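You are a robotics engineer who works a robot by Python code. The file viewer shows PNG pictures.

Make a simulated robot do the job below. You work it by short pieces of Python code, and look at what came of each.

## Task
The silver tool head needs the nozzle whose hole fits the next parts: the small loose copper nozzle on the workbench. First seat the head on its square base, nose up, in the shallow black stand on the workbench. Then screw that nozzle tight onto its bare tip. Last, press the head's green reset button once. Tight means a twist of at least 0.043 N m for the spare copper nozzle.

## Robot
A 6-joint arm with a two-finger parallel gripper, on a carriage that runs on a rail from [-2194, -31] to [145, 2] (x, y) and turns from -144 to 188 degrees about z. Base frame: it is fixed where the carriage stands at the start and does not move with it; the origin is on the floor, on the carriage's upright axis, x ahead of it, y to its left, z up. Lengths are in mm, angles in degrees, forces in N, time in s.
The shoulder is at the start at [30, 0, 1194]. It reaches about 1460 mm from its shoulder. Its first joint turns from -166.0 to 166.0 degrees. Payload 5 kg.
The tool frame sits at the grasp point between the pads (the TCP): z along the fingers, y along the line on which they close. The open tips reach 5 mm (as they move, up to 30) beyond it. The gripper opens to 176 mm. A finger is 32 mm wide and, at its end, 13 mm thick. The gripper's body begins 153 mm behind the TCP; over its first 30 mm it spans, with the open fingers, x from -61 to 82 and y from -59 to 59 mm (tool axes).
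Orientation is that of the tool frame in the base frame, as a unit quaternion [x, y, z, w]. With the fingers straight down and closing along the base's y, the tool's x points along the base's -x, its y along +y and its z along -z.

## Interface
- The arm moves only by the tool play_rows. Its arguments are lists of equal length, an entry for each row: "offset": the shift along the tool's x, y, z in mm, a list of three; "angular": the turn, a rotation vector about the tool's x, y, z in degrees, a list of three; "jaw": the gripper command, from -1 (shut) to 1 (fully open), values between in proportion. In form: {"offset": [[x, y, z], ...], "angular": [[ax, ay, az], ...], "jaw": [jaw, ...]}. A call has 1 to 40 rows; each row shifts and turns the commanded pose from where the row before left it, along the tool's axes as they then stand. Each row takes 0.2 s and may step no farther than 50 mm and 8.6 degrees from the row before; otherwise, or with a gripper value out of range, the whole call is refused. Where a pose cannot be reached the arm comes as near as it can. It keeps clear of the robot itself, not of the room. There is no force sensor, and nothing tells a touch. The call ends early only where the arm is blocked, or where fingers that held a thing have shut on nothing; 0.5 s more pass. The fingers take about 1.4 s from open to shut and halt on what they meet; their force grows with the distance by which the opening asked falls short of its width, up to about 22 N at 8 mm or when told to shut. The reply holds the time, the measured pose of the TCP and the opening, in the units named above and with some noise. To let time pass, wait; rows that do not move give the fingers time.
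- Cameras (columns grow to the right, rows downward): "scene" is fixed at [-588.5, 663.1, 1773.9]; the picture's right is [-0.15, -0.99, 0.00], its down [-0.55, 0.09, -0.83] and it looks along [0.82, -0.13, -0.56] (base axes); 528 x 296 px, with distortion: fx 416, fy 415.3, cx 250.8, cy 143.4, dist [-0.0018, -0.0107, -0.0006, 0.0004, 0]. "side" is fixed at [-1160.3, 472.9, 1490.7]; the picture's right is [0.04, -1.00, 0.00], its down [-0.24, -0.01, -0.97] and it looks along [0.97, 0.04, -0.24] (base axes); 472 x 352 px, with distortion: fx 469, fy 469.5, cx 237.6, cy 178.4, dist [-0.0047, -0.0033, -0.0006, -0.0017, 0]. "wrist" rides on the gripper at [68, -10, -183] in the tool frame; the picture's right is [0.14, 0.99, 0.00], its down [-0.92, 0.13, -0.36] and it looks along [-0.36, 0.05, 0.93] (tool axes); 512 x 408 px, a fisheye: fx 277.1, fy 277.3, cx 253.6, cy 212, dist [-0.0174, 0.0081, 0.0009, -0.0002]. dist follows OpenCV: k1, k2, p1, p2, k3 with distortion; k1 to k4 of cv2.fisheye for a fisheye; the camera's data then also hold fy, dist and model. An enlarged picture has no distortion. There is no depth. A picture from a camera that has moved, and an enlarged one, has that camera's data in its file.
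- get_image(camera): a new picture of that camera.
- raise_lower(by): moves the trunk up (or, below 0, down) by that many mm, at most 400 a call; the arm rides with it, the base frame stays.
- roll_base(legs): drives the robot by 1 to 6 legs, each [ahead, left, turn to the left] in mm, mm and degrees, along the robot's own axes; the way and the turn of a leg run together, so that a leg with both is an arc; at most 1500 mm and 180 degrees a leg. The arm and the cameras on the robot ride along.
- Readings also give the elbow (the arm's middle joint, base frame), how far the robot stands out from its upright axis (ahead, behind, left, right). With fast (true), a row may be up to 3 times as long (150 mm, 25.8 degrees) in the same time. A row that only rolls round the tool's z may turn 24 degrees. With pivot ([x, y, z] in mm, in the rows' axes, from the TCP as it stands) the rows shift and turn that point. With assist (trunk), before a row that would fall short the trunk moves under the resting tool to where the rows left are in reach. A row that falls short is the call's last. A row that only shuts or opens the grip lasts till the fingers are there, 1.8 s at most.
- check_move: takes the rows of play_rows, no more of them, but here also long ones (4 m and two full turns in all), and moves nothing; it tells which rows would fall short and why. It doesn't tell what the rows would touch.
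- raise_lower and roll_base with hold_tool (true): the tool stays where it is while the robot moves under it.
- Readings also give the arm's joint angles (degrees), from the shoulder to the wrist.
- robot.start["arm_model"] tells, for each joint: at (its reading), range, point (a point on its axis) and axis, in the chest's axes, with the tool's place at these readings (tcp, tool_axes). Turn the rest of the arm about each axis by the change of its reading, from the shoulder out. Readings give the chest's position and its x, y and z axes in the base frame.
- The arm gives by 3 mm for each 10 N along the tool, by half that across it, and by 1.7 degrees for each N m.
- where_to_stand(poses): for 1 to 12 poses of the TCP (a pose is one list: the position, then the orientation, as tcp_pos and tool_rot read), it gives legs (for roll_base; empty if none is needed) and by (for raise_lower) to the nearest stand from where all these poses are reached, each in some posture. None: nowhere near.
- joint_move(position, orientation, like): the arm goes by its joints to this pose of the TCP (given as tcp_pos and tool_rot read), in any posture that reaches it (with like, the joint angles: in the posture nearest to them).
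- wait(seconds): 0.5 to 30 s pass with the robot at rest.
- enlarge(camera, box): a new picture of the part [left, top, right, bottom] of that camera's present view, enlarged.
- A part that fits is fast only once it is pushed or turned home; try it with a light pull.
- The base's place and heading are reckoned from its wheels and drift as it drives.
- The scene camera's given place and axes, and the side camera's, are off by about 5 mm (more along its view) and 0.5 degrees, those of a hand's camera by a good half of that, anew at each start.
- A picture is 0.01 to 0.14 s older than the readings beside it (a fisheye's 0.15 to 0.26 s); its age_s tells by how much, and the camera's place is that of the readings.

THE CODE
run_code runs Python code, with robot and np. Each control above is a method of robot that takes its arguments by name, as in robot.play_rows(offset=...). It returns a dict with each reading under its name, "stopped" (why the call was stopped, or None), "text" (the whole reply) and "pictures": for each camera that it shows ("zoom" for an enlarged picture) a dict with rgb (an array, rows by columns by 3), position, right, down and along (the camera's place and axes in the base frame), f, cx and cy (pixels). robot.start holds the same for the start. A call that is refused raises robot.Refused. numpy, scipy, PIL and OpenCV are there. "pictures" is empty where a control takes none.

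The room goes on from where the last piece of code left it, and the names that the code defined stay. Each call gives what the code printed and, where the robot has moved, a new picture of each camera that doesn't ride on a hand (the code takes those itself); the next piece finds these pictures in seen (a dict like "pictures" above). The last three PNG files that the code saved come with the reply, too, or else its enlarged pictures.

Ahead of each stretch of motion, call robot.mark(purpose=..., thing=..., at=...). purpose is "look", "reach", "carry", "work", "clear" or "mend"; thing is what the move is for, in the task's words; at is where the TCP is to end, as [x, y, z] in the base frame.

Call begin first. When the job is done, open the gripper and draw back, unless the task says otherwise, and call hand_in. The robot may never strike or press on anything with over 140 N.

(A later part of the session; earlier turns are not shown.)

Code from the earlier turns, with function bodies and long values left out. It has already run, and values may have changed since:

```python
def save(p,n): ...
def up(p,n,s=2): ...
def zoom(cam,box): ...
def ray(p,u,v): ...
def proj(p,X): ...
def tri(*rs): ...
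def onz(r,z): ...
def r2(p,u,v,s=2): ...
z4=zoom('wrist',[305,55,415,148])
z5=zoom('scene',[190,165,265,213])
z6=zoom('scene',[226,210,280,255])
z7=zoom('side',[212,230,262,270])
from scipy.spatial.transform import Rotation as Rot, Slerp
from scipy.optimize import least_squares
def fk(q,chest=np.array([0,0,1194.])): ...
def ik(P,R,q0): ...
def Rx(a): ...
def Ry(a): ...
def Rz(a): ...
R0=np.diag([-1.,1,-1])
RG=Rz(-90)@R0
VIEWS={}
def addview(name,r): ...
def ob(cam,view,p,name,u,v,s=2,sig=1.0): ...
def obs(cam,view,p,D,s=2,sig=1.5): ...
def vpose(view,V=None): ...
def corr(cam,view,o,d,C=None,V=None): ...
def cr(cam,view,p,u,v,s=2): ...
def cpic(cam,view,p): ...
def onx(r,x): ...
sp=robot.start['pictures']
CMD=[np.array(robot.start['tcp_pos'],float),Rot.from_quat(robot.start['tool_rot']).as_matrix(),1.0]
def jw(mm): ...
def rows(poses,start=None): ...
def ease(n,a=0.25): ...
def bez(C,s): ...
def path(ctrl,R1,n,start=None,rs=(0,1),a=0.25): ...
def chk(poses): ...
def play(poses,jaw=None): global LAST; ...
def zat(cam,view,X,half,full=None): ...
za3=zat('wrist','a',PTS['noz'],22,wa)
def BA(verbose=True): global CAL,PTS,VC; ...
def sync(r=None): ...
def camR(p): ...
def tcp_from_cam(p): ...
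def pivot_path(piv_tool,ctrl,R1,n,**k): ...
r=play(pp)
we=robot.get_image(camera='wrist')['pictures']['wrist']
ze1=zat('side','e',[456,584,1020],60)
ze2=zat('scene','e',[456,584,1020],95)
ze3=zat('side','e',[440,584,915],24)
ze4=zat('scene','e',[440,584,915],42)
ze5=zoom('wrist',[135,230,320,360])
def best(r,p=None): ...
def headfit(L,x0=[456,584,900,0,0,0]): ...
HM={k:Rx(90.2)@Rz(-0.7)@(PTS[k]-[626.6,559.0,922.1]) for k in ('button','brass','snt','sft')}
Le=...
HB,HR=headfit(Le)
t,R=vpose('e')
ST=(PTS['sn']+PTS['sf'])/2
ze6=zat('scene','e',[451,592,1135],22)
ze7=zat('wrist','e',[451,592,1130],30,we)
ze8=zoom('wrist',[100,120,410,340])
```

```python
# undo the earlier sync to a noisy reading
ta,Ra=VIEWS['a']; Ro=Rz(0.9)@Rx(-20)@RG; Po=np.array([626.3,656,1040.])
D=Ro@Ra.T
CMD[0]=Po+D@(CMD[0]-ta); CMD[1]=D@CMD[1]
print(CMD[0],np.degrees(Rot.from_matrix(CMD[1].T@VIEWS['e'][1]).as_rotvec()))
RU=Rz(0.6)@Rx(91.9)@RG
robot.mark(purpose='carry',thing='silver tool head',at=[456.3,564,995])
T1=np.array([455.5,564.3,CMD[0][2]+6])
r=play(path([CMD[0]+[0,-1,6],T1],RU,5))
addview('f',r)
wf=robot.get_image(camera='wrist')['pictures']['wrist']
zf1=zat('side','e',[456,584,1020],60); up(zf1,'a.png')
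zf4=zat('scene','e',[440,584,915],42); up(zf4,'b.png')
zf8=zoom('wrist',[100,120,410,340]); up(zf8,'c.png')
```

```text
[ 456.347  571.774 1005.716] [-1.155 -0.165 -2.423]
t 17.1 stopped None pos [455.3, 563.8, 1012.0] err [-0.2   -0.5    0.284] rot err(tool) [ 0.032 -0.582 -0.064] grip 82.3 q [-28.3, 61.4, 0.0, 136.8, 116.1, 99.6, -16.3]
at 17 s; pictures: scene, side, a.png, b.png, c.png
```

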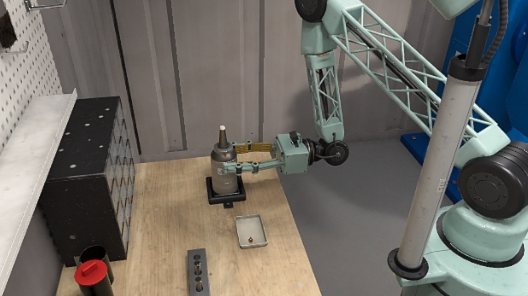

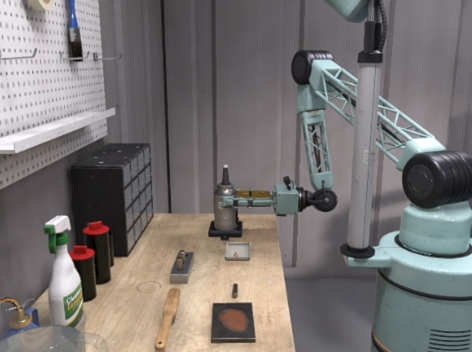

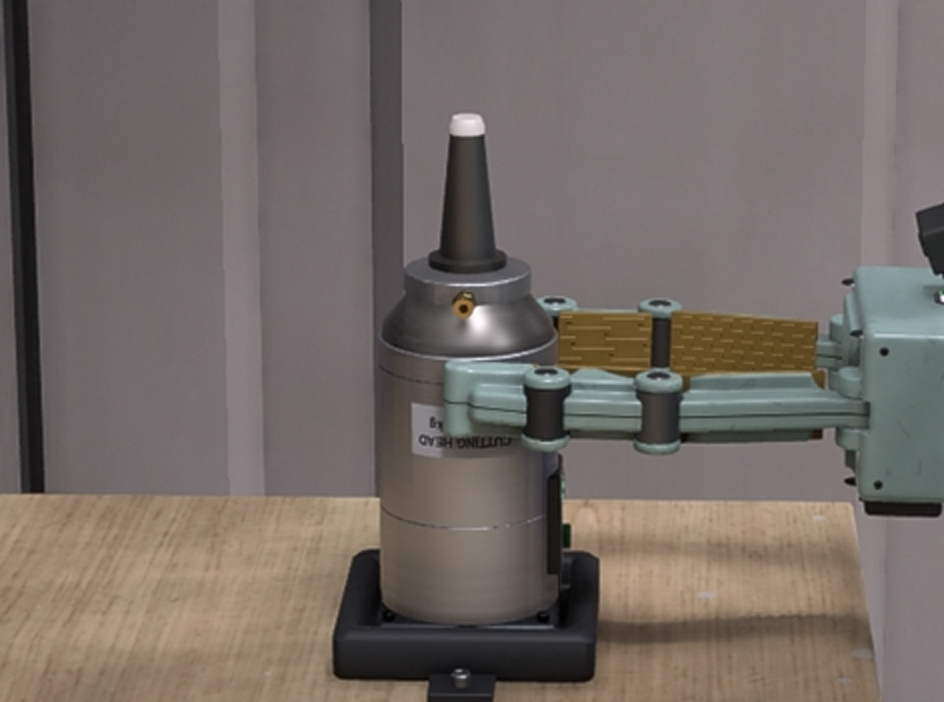

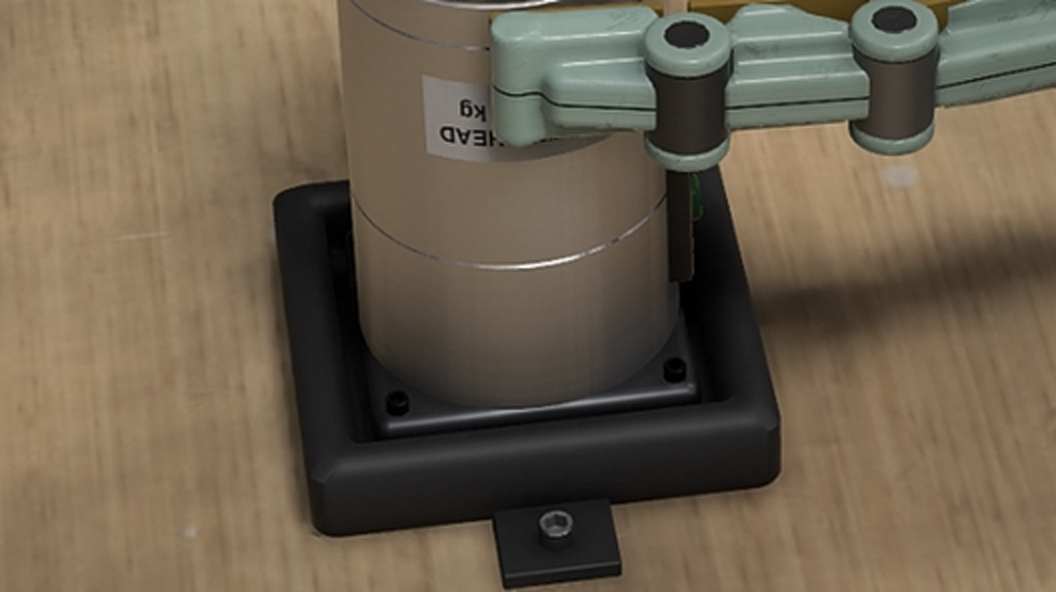

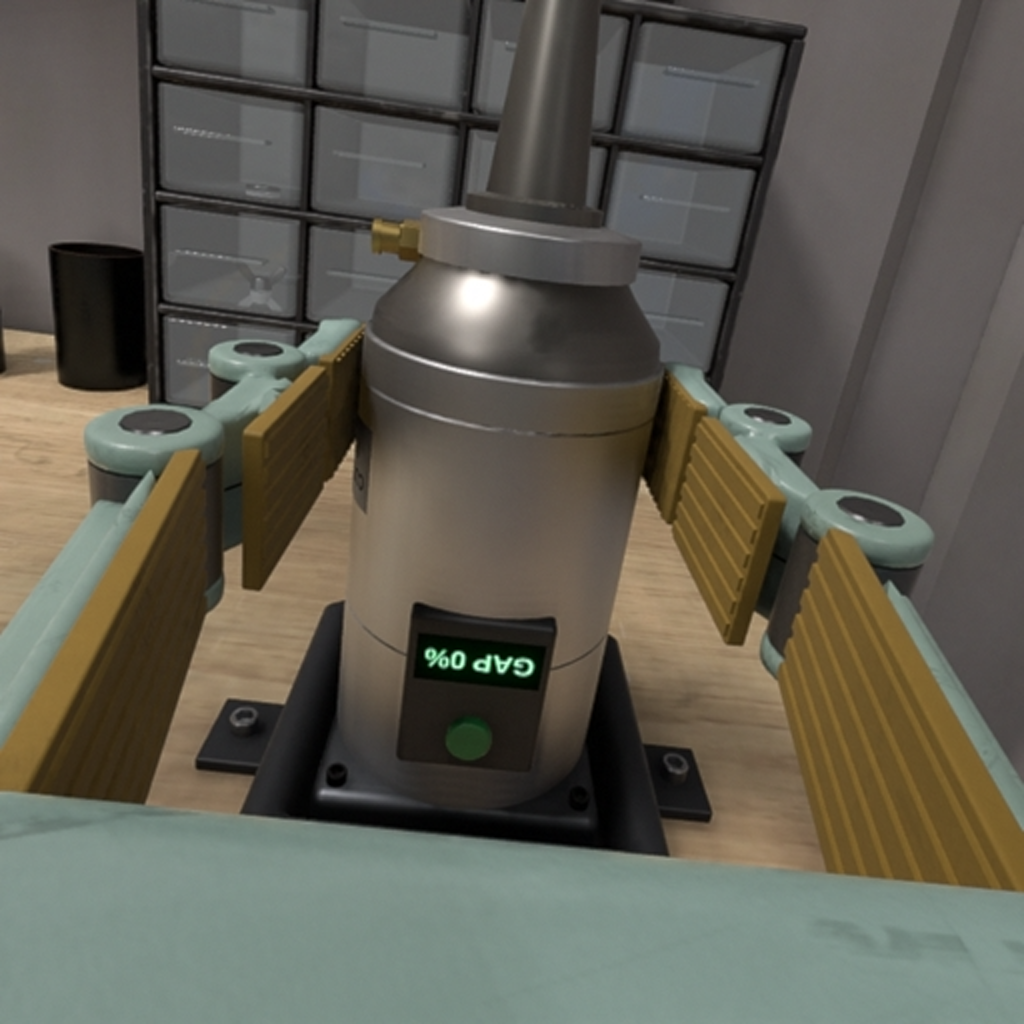

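```python
zf5=zoom('wrist',[135,230,320,360]); up(zf5,'a.png')
zf6=zat('scene','f',[456,585,1095],50); up(zf6,'b.png')
zf7=zat('wrist','f',[456,585,1125],30,wf); up(zf7,'c.png')
Lf=[('tip',cr('side','f',zf1,467,118)),('brass',cr('side','f',zf1,463,308)),('brass',cr('wrist','f',zf8,373,236)),('button',cr('wrist','f',zf8,468,741)),('snt',cr('wrist','f',zf8,336,770)),('sft',cr('wrist','f',zf8,579,794)),('snt',cr('scene','f',zf4,674,364)),('snb',cr('scene','f',zf4,398,397)),('snt',cr('side','f',zf1,543,613)),('snb',cr('side','f',zf1,389,612))]
HB,HR=headfit(Lf)
```

```text
head base [454.195 585.978 888.287] rot [ 0.176 -0.166  1.435] res [0.8 0.4 0.4 0.1 1.1 0.4 0.2 0.5 0.4 0.4]
at 17 s; pictures: a.png, b.png, c.png
```

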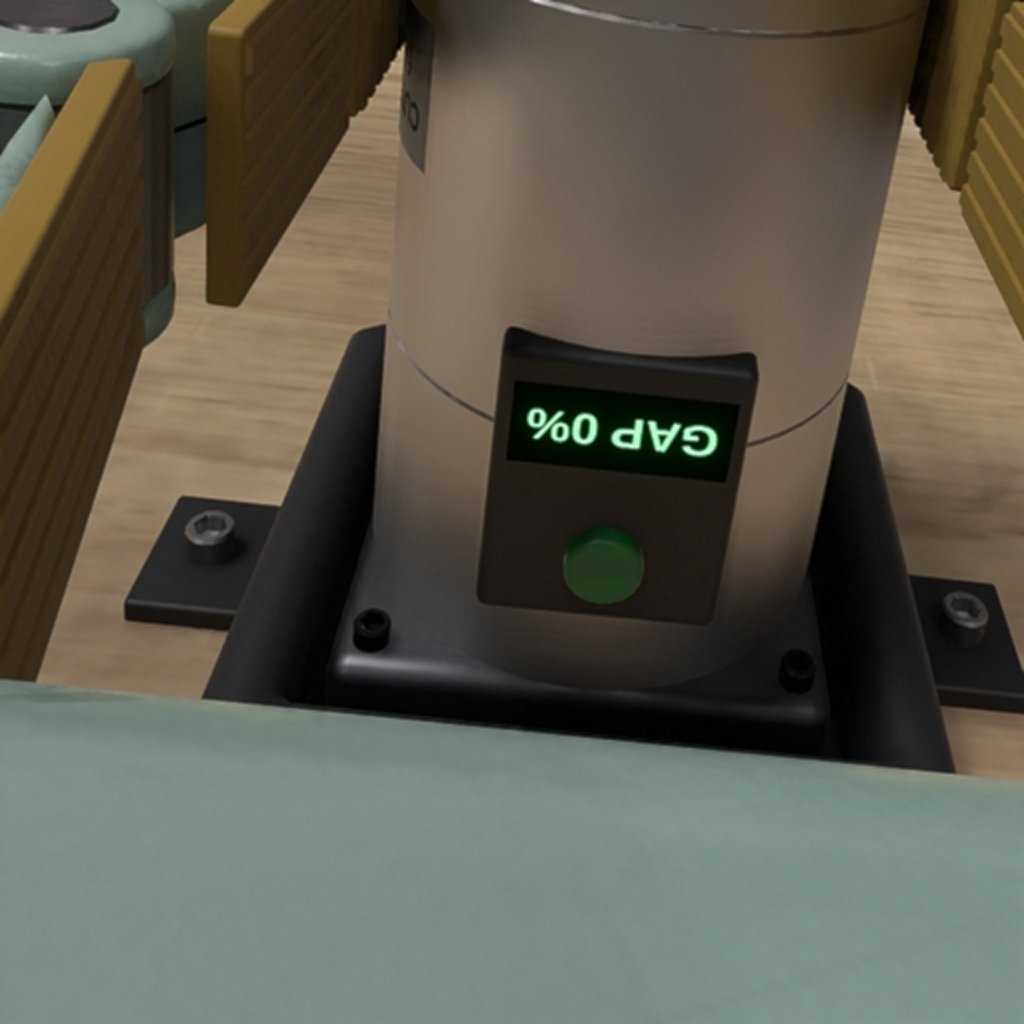

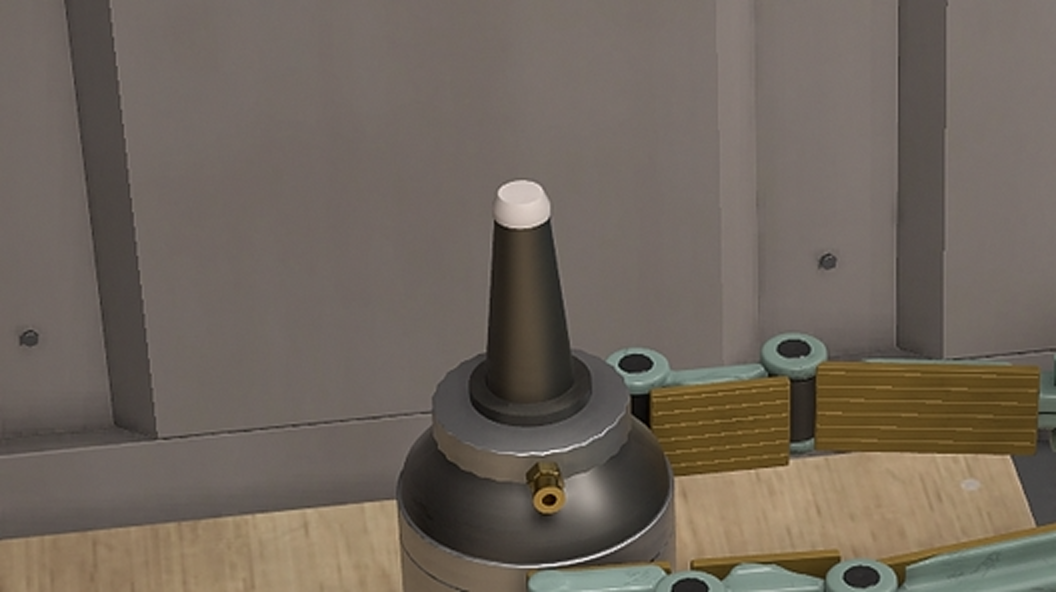

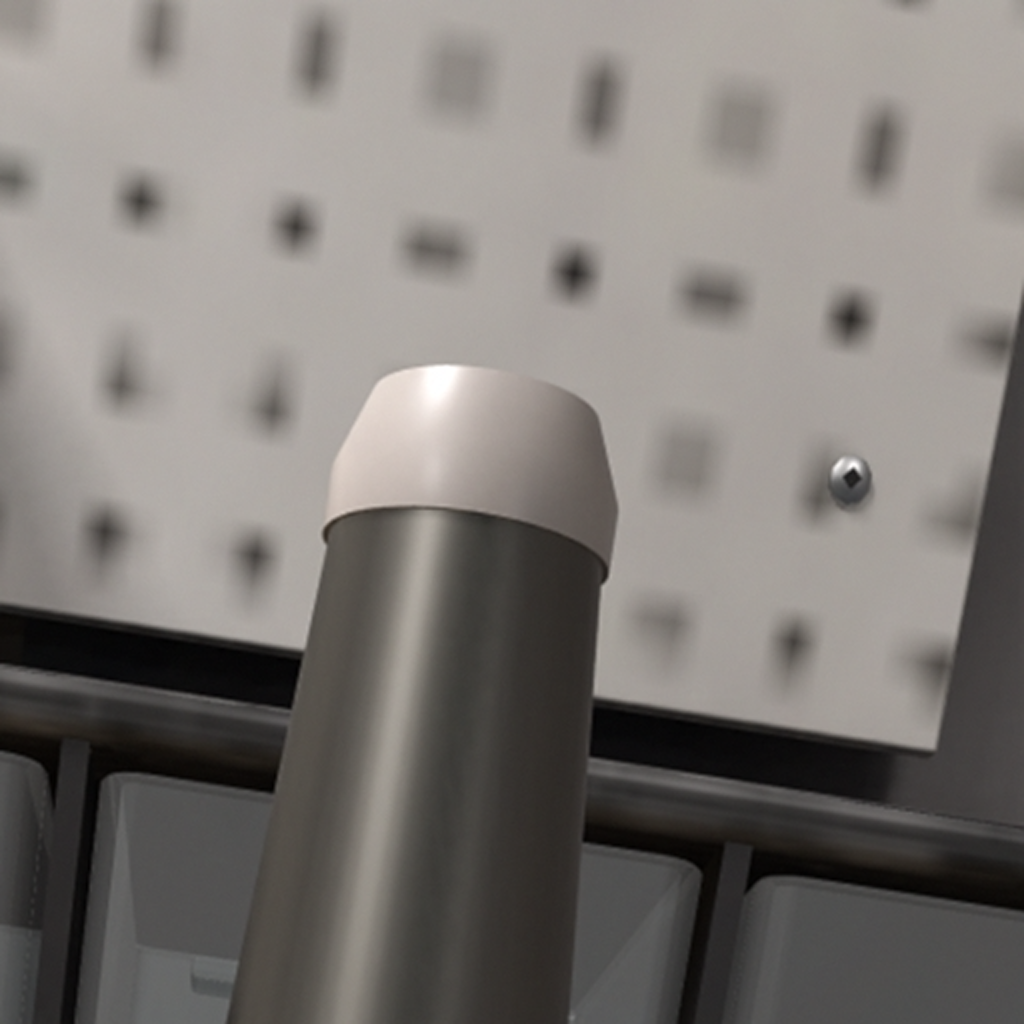

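```python
obs('wrist','f',zf5,dict(sn=(209,529),sf=(965,609),t1=(180,496),t2=(125,603),t3=(993,584)))
for k in ('a','e','f'):
    pass
VIEWS_RAW=dict(VIEWS)
BA(False)
print('noz',PTS['noz'])
print('rim corners', tri(cr('scene','s',z6,368,468),cr('side','s',z7,266,458),cr('wrist','a',za3,250,282)), tri(cr('scene','s',z6,712,422),cr('side','s',z7,692,462),cr('wrist','a',za3,600,750)))
for n,uv in dict(near1=(400,467),near2=(680,428),left1=(358,440),left2=(305,130),right1=(706,395),right2=(622,85)).items(): print(n,onz(cr('scene','s',z6,*uv),895))
for n,uv in dict(l=(415,452),r=(483,452),stemb=(449,421),top=(449,390)).items(): print(n,onx(cr('side','s',z7,*uv),223.6))
print('bottom front',onx(cr('scene','s',z6,498,430),217.6))
N0=PTS['noz'].copy()
HOV=np.array([N0[0]+1,N0[1],968.])
P0,R0c=CMD[0].copy(),CMD[1].copy()
pp=path([P0+[0,-130,0],[380,420,1060],[225,530,1070],HOV],R0,26,rs=(0.12,0.95),a=0.2)
chk(pp)
jj=np.interp(np.arange(26),[0,8,23,25],[jw(112),jw(112),jw(26),jw(26)])
q=LAST['joint angles']
for (p,R),j in zip(pp,jj):
    q,e=ik(p,R,q); h=(j+1)*44
    cs=np.array([p+R@[sx*17,sy*(h+o),z] for sx in(-1,1) for sy in (-1,1) for o,z in ((0,30),(13,30),(0,-20),(30,-20),(30,-70))])
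    print(p.round(0),'dist to head axis',np.linalg.norm(cs[:,:2]-HB[:2],axis=1).min().round(0),'minz',cs[:,2].min().round(0),q.round(0))
```

```text
noz [223.115 538.365 898.89 ]
rim corners (array([200.5, 569.5, 895. ]), [0.3, 0.6, 0.7]) (array([200.9, 494.7, 895.2]), [0.5, 0.9, 0.4])
near1 [199.3 562.7 895. ]
near2 [200.5 502.2 895. ]
left1 [208.3 570.5 895. ]
left2 [302.2 569.9 895. ]
right1 [208.8 495.  895. ]
right2 [304.7 496.3 895. ]
l [223.6 544.6 886.7]
r [223.6 532.2 886.9]
stemb [223.6 538.4 892.8]
top [223.6 538.4 898.9]
bottom front [217.6 538.9 882.5]
max step 18.7 7.0
would fall short: row 19, 20, 21, 22, 23, 24, 25 (row 19: the arm would meet the robot's body; short by 16.0 mm and 6.0 degrees; the last pose is in reach with the trunk moved by 50.0 mm; with assist the robot looks for a place from which the rows are in reach)
[ 455.  562. 1012.] dist to head axis 55.0 minz 992.0 [-28.  62.  -0. 137. 116. 100. -17.]
[ 455.  555. 1012.] dist to head axis 55.0 minz 993.0 [-27.  62.  -0. 137. 115. 100. -17.]
[ 455.  544. 1012.] dist to head axis 57.0 minz 993.0 [-26.  62.  -0. 138. 114. 100. -18.]
[ 453.  530. 1013.] dist to head axis 60.0 minz 994.0 [-25.  62.   0. 139. 112. 100. -19.]
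[ 449.  514. 1015.] dist to head axis 66.0 minz 996.0 [-23.  62.  -0. 140. 110. 100. -21.]
[ 443.  498. 1018.] dist to head axis 68.0 minz 996.0 [-21.  59.   0. 140. 106.  94. -22.]
[ 436.  485. 1021.] dist to head axis 68.0 minz 993.0 [-19.  56.   0. 140. 103.  87. -23.]
[ 426.  476. 1025.] dist to head axis 68.0 minz 991.0 [-19.  52.  -0. 140. 100.  81. -23.]
[ 414.  469. 1029.] dist to head axis 66.0 minz 989.0 [-19.  48.  -0. 140.  97.  75. -23.]
[ 401.  465. 1033.] dist to head axis 65.0 minz 989.0 [-20.  45.  -0. 140.  94.  69. -22.]
[ 387.  464. 1037.] dist to head axis 71.0 minz 990.0 [-22.  41.  -0. 140.  92.  64. -21.]
[ 371.  464. 1039.] dist to head axis 79.0 minz 991.0 [-24.  38.   0. 140.  90.  58. -20.]
[ 355.  467. 1042.] dist to head axis 88.0 minz 992.0 [-27.  34.   0. 140.  88.  53. -18.]
[ 338.  472. 1043.] dist to head axis 97.0 minz 993.0 [-31.  31.  -0. 140.  85.  48. -15.]
[ 321.  479. 1043.] dist to head axis 104.0 minz 994.0 [-35.  29.   0. 139.  82.  42. -12.]
[ 304.  486. 1042.] dist to head axis 115.0 minz 994.0 [-40.  27.  -0. 138.  78.  37.  -7.]
[ 288.  495. 1039.] dist to head axis 127.0 minz 992.0 [-45.  25.   0. 137.  72.  32.  -1.]
[ 272.  503. 1034.] dist to head axis 140.0 minz 990.0 [-50.  25.  -0. 136.  64.  27.   8.]
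[ 258.  512. 1027.] dist to head axis 157.0 minz 986.0 [-55.  25.  -0. 135.  53.  24.  19.]
[ 246.  520. 1018.] dist to head axis 174.0 minz 980.0 [-60.  25.   0. 133.  38.  21.  34.]
[ 235.  528. 1007.] dist to head axis 191.0 minz 972.0 [-64.  26.  -0. 132.  21.  20.  50.]
[229. 533. 995.] dist to head axis 204.0 minz 963.0 [-68.  28.   0. 130.   7.  21.  63.]
[226. 536. 984.] dist to head axis 211.0 minz 954.0 [-70.  29.   0. 129.  -0.  21.  70.]
[224. 538. 975.] dist to head axis 213.0 minz 945.0 [-70.  30.   0. 129.  -0.  20.  70.]
[224. 538. 970.] dist to head axis 213.0 minz 940.0 [-70.  31.  -0. 129.  -0.  20.  70.]
[224. 538. 968.] dist to head axis 213.0 minz 938.0 [-70.  31.  -0. 129.  -0.  20.  70.]
at 17 s; pictures: scene, side
```

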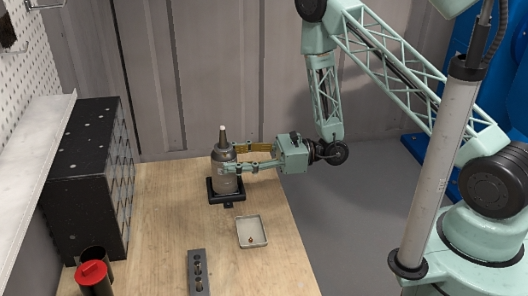

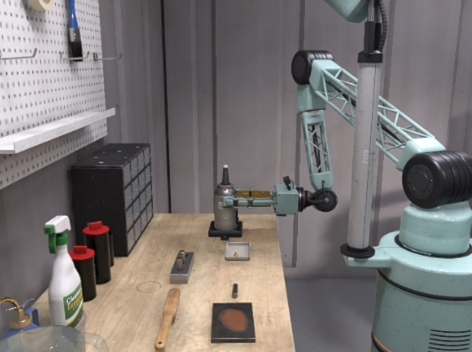

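```python
def pose(P,R): return [float(x) for x in P]+[float(x) for x in Rot.from_matrix(R).as_quat()]
PS=[pose([224,538,908],R0),pose([224,538,970],R0),pose([258,512,1027],pp[18][1]),pose([454,585,1158],Rz(180)@R0),pose([454,585,1200],R0),pose([455,515,947],Rx(60)@RG)]
print(robot.where_to_stand(poses=PS)['text'])
for z in (968,935,908):
    chk(pp[:12]+[(np.array([224,538,z]),R0)])
print('post top',tri(cr('scene','s',sp['scene'],469,60,1),cr('side','s',sp['side'],370,55,1)),'bottom',tri(cr('scene','s',sp['scene'],408,262,1),cr('side','s',sp['side'],357,249,1)))
```

```text
legs: [[-69.6, -1.0, 0.0]]
by: 100.0
max step 179.6 72.5
would fall short: row 13 (row 13: the arm would meet the robot's body; short by 67.0 mm and 27.0 degrees; the last pose is in reach with the trunk moved by 100.0 mm; with assist the robot looks for a place from which the rows are in reach)
max step 195.1 72.5
would fall short: row 13 (row 13: the arm would meet the robot's body; short by 66.0 mm and 24.0 degrees; the last pose is in reach with the trunk moved by 50.0 mm; with assist the robot looks for a place from which the rows are in reach)
max step 210.8 72.5
would fall short: row 13 (row 13: the arm would meet the robot's body; short by 55.0 mm and 19.0 degrees; another posture of the arm reaches the last pose; with assist the robot looks for a place from which the rows are in reach)
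post top (array([ -13.3,  207.5, 1504.4]), [2.3, 2.3]) bottom (array([ -22.1,  211.7, 1017.7]), [0.6, 0.6])
at 17 s; pictures: scene, side
```

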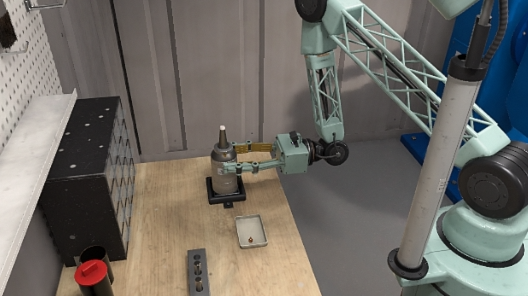

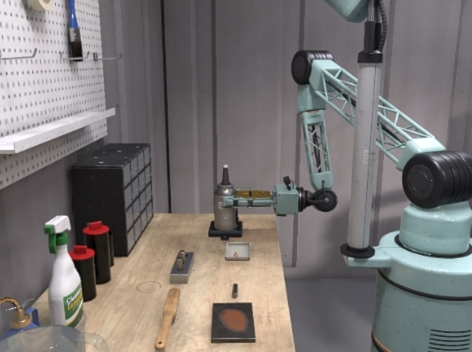

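```python
P0,R0c=CMD[0].copy(),CMD[1].copy()
robot.mark(purpose='clear',thing='silver tool head',at=[455,492,1016])
r=play([(P0,R0c)],jw(112))
r=play(path([P0+[0,-72,4]],R0c,5))
zg=zat('side','f',[456,584,1020],60); up(zg,'a.png')
addview('g',r)
wg=robot.get_image(camera='wrist')['pictures']['wrist']
zg1=zat('wrist','g',[455,570,925],75,wg); up(zg1,'b.png')
zg2=zat('wrist','g',[454,585,1125],30,wg); up(zg2,'c.png')
zg3=zat('scene','g',[454,585,1135],22); zg4=zat('side','g',[454,585,1135],16)
rg=r
```

```text
t 17.9 stopped None pos [455.5, 564.9, 1011.9] err [0.    0.6   0.184] rot err(tool) [ 0.204 -0.296 -0.12 ] grip 112.1 q [-28.4, 61.7, 0.0, 136.7, 116.0, 100.1, -16.6]
t 19.4 stopped None pos [456.8, 493.5, 1016.9] err [1.3   1.2   1.184] rot err(tool) [-0.083 -0.125 -0.068] grip 112.1 q [-20.4, 62.0, 0.0, 140.1, 107.9, 99.0, -21.2]
at 19 s; pictures: scene, side, a.png, b.png, c.png
```

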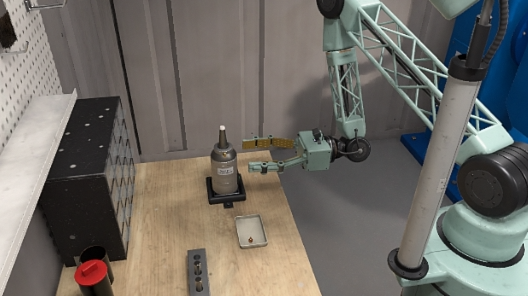

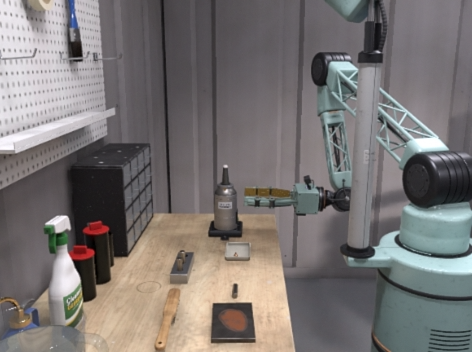

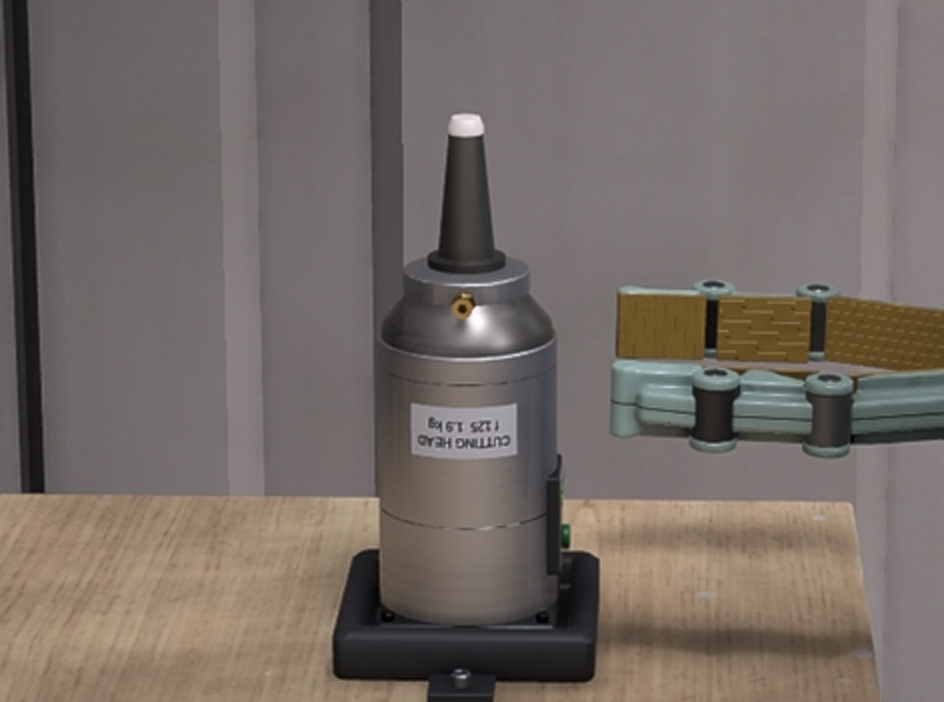

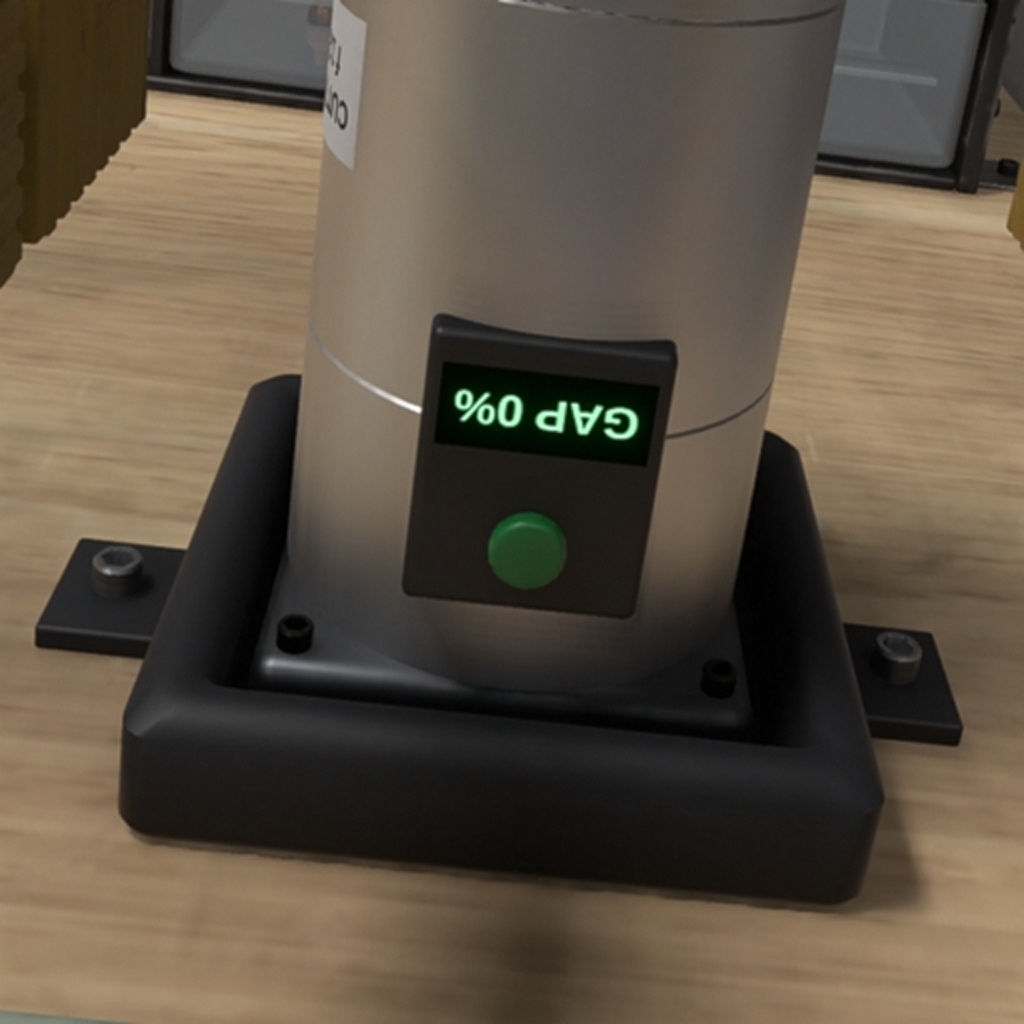

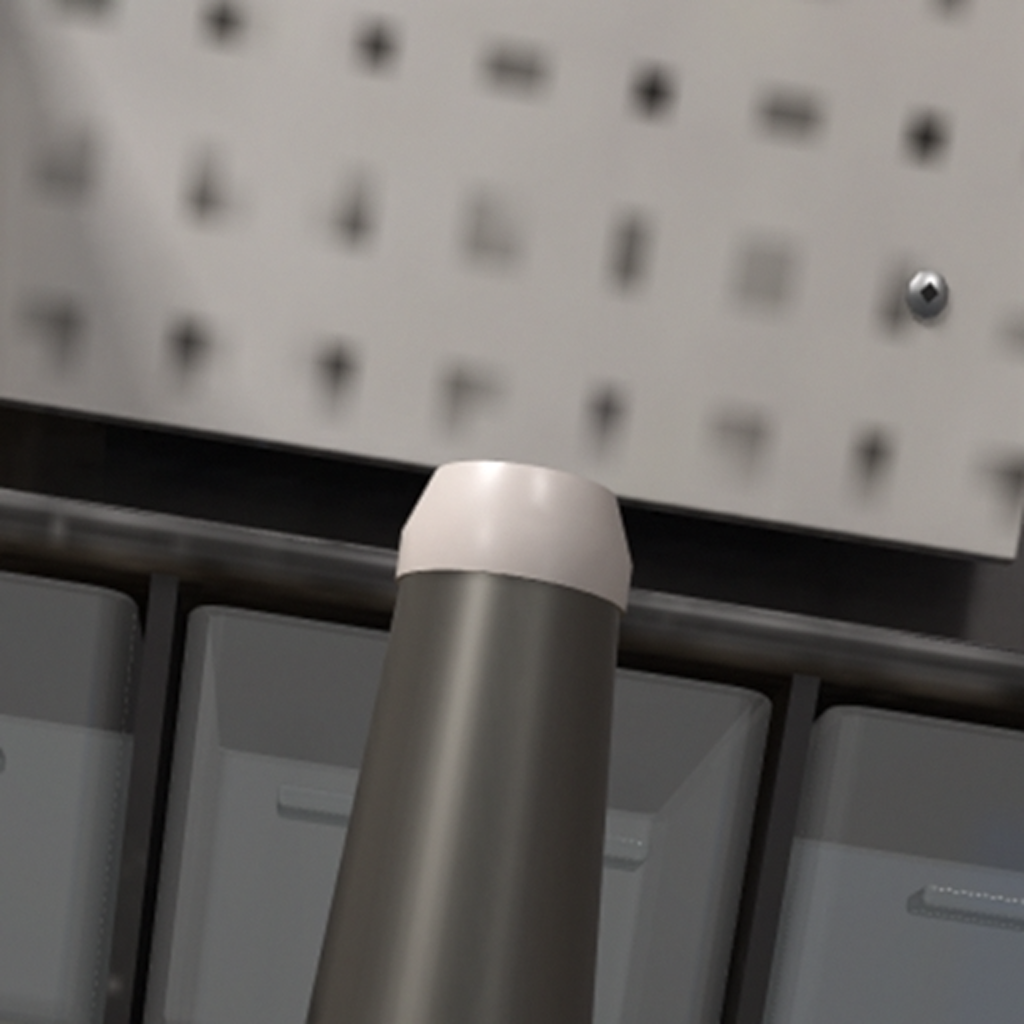

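```python
robot.mark(purpose='reach',thing='small loose copper nozzle',at=[223.5,538.4,911])
r=robot.roll_base(legs=[[-260,-3.7,0]]); LAST=r; print(r['text'])
b0=np.array(rg['robot x, y, heading']); b1=np.array(r['robot x, y, heading'])
A0=np.array(rg['chest axes']).T; A1=np.array(r['chest axes']).T
dh=np.degrees(np.arctan2(A1[1,0],A1[0,0])-np.arctan2(A0[1,0],A0[0,0]))
c0=np.array(rg['chest position']); c1=np.array(r['chest position'])
CMD[0]=c1+Rz(dh)@(CMD[0]-c0); CMD[1]=Rz(dh)@CMD[1]
print(dh,CMD[0],np.degrees(Rot.from_matrix(CMD[1].T@Rot.from_quat(r['tool_rot']).as_matrix()).as_rotvec()))
addview('h',r)
wh=robot.get_image(camera='wrist')['pictures']['wrist']; up(wh,'a.png')
up(zg3,'b.png'); up(zg4,'c.png')
HOV=np.array([N0[0]+1,N0[1],955.])
pp=path([[210,515,1030],[224,538,1010],HOV],R0,19,rs=(0,0.97),a=0.18)
chk(pp+[(np.array([224,538,908.]),R0)])
```

```text
time_s: 21.4
tcp_pos: [199.2, 490.3, 1017.6]
tool_rot: [-0.49, -0.495, -0.506, 0.51]
grip_width: 112.1
joint angles: [-20.5, 62.0, 0.0, 140.1, 107.9, 99.0, -21.1]
elbow: [329.2, 204.1, 1459.3]
trunk travel left (down, up): [-161.0, 189.0]
robot x, y, heading: [-258.6, -6.8, -0.1]
stands out: [680.0, 2168.0, 519.0, 247.0]
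chest position: [-258.0, -3.4, 1194.5]
chest axes: [[1.0, 0.0, 0.0], [0.0, 1.0, 0.0], [0.0, 0.0, 1.0]]
0.0 [ 198.1    488.8   1016.416] [-0.083 -0.125 -0.068]
max step 47.0 8.0
every row is in reach
at 21 s; pictures: scene, side, a.png, b.png, c.png
```

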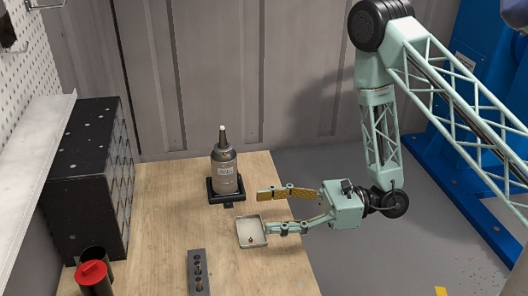

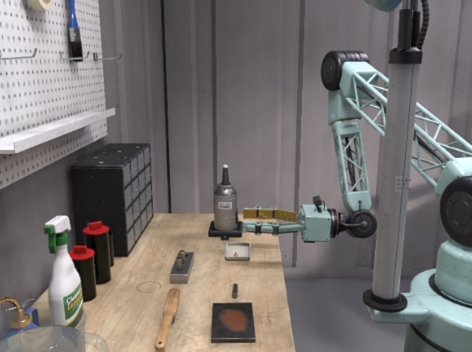

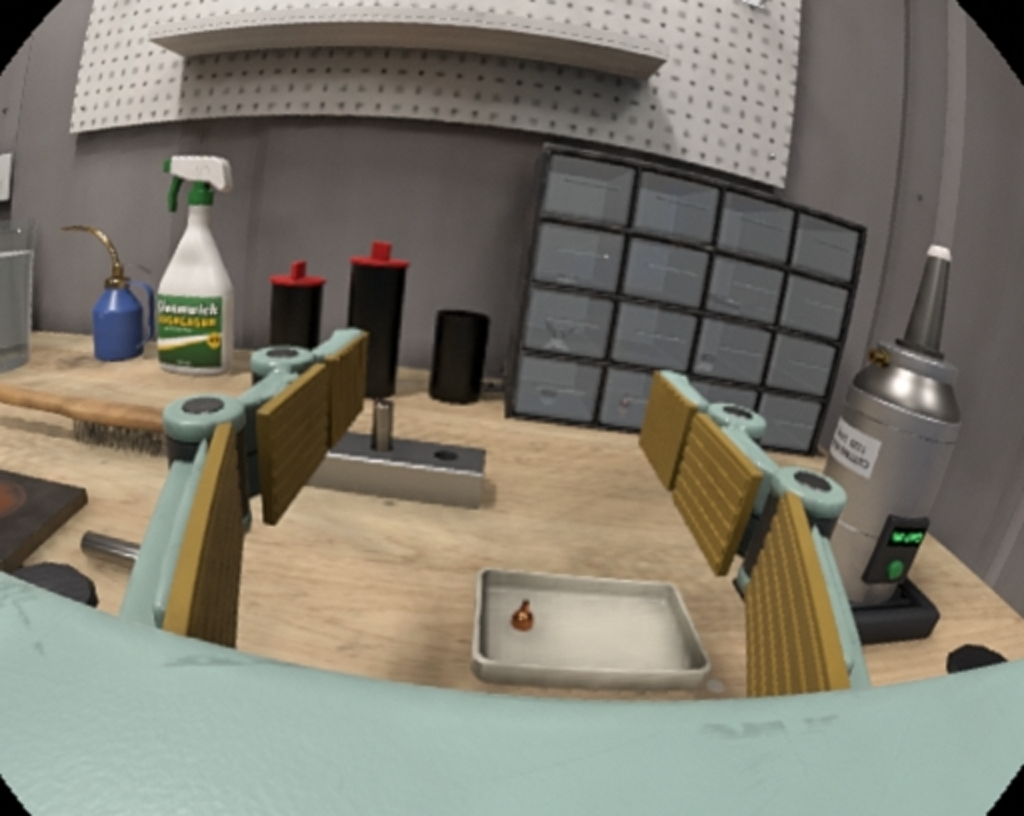

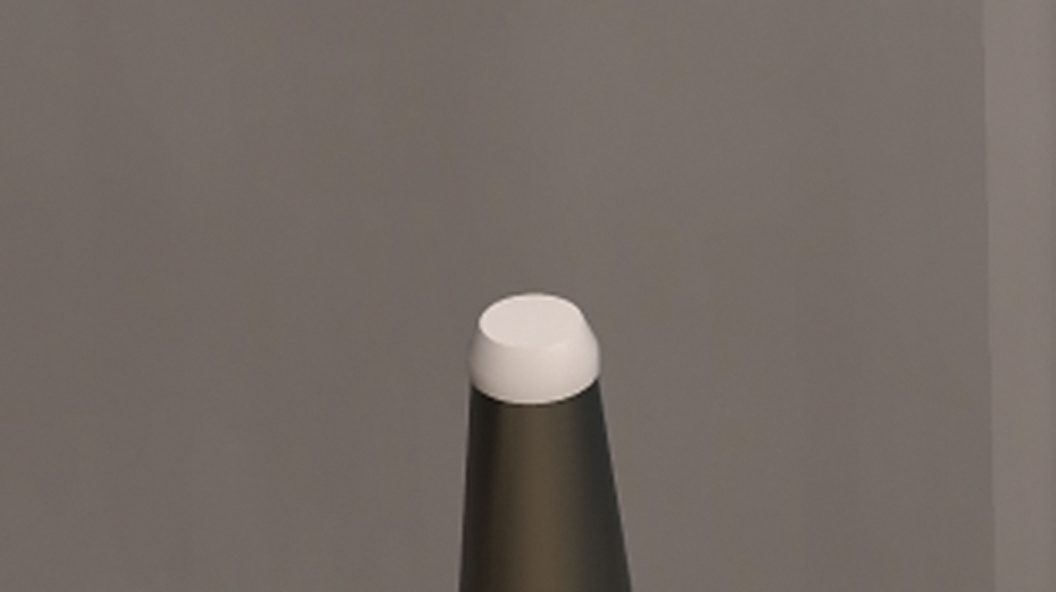

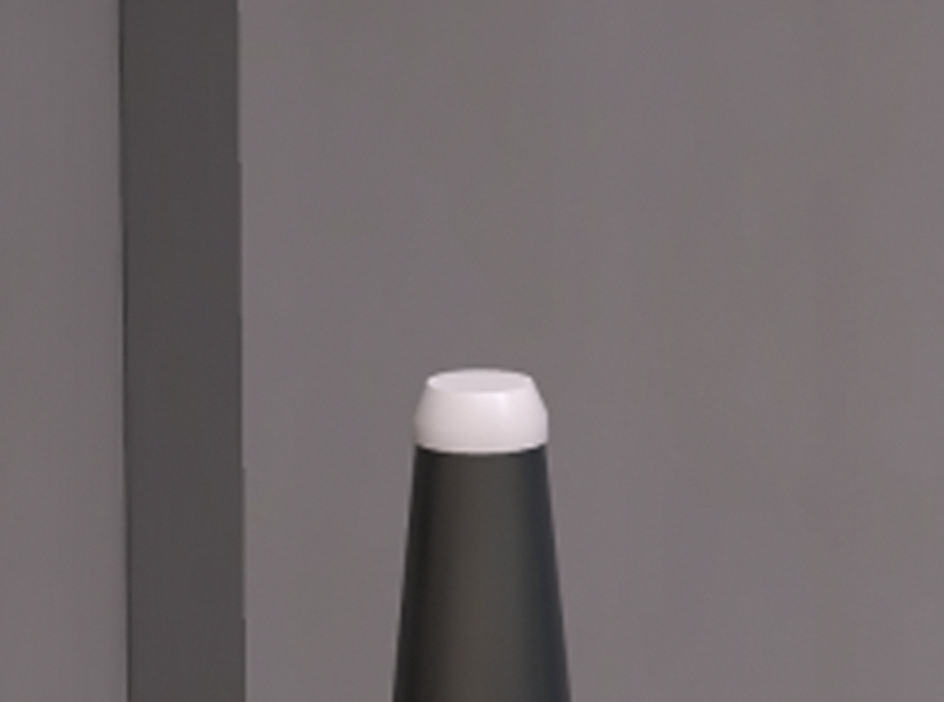

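```python
zh1=zat('wrist','h',N0-[0,0,8],20,wh); zh2=zat('wrist','h',[454,586,1128],25,wh); zh3=zat('wrist','h',[440,540,925],40,wh)
HOV=np.array([N0[0]+1,N0[1],942.])
pp=path([[210,515,1030],[224,538,1010],HOV],R0,19,rs=(0,0.95),a=0.18)
r=play(pp,np.interp(np.arange(19),[0,14,18],[jw(106),jw(24),jw(24)]))
addview('i',r); ri=r
wi=robot.get_image(camera='wrist')['pictures']['wrist']
zi1=zat('wrist','i',N0+[0,0,5],48,wi); up(zi1,'a.png')
zi2=zat('side','i',N0+[0,0,12],22); up(zi2,'b.png')
zi3=zat('scene','i',N0+[0,0,12],36); up(zi3,'c.png')
```

```text
t 25.5 stopped None pos [225.0, 539.6, 942.8] err [0.885 1.235 0.8  ] rot err(tool) [-0.229 -0.115  0.344] grip 23.9 q [-50.2, 39.2, 0.0, 112.7, 0.0, 28.0, 50.5]
at 25 s; pictures: scene, side, a.png, b.png, c.png
```

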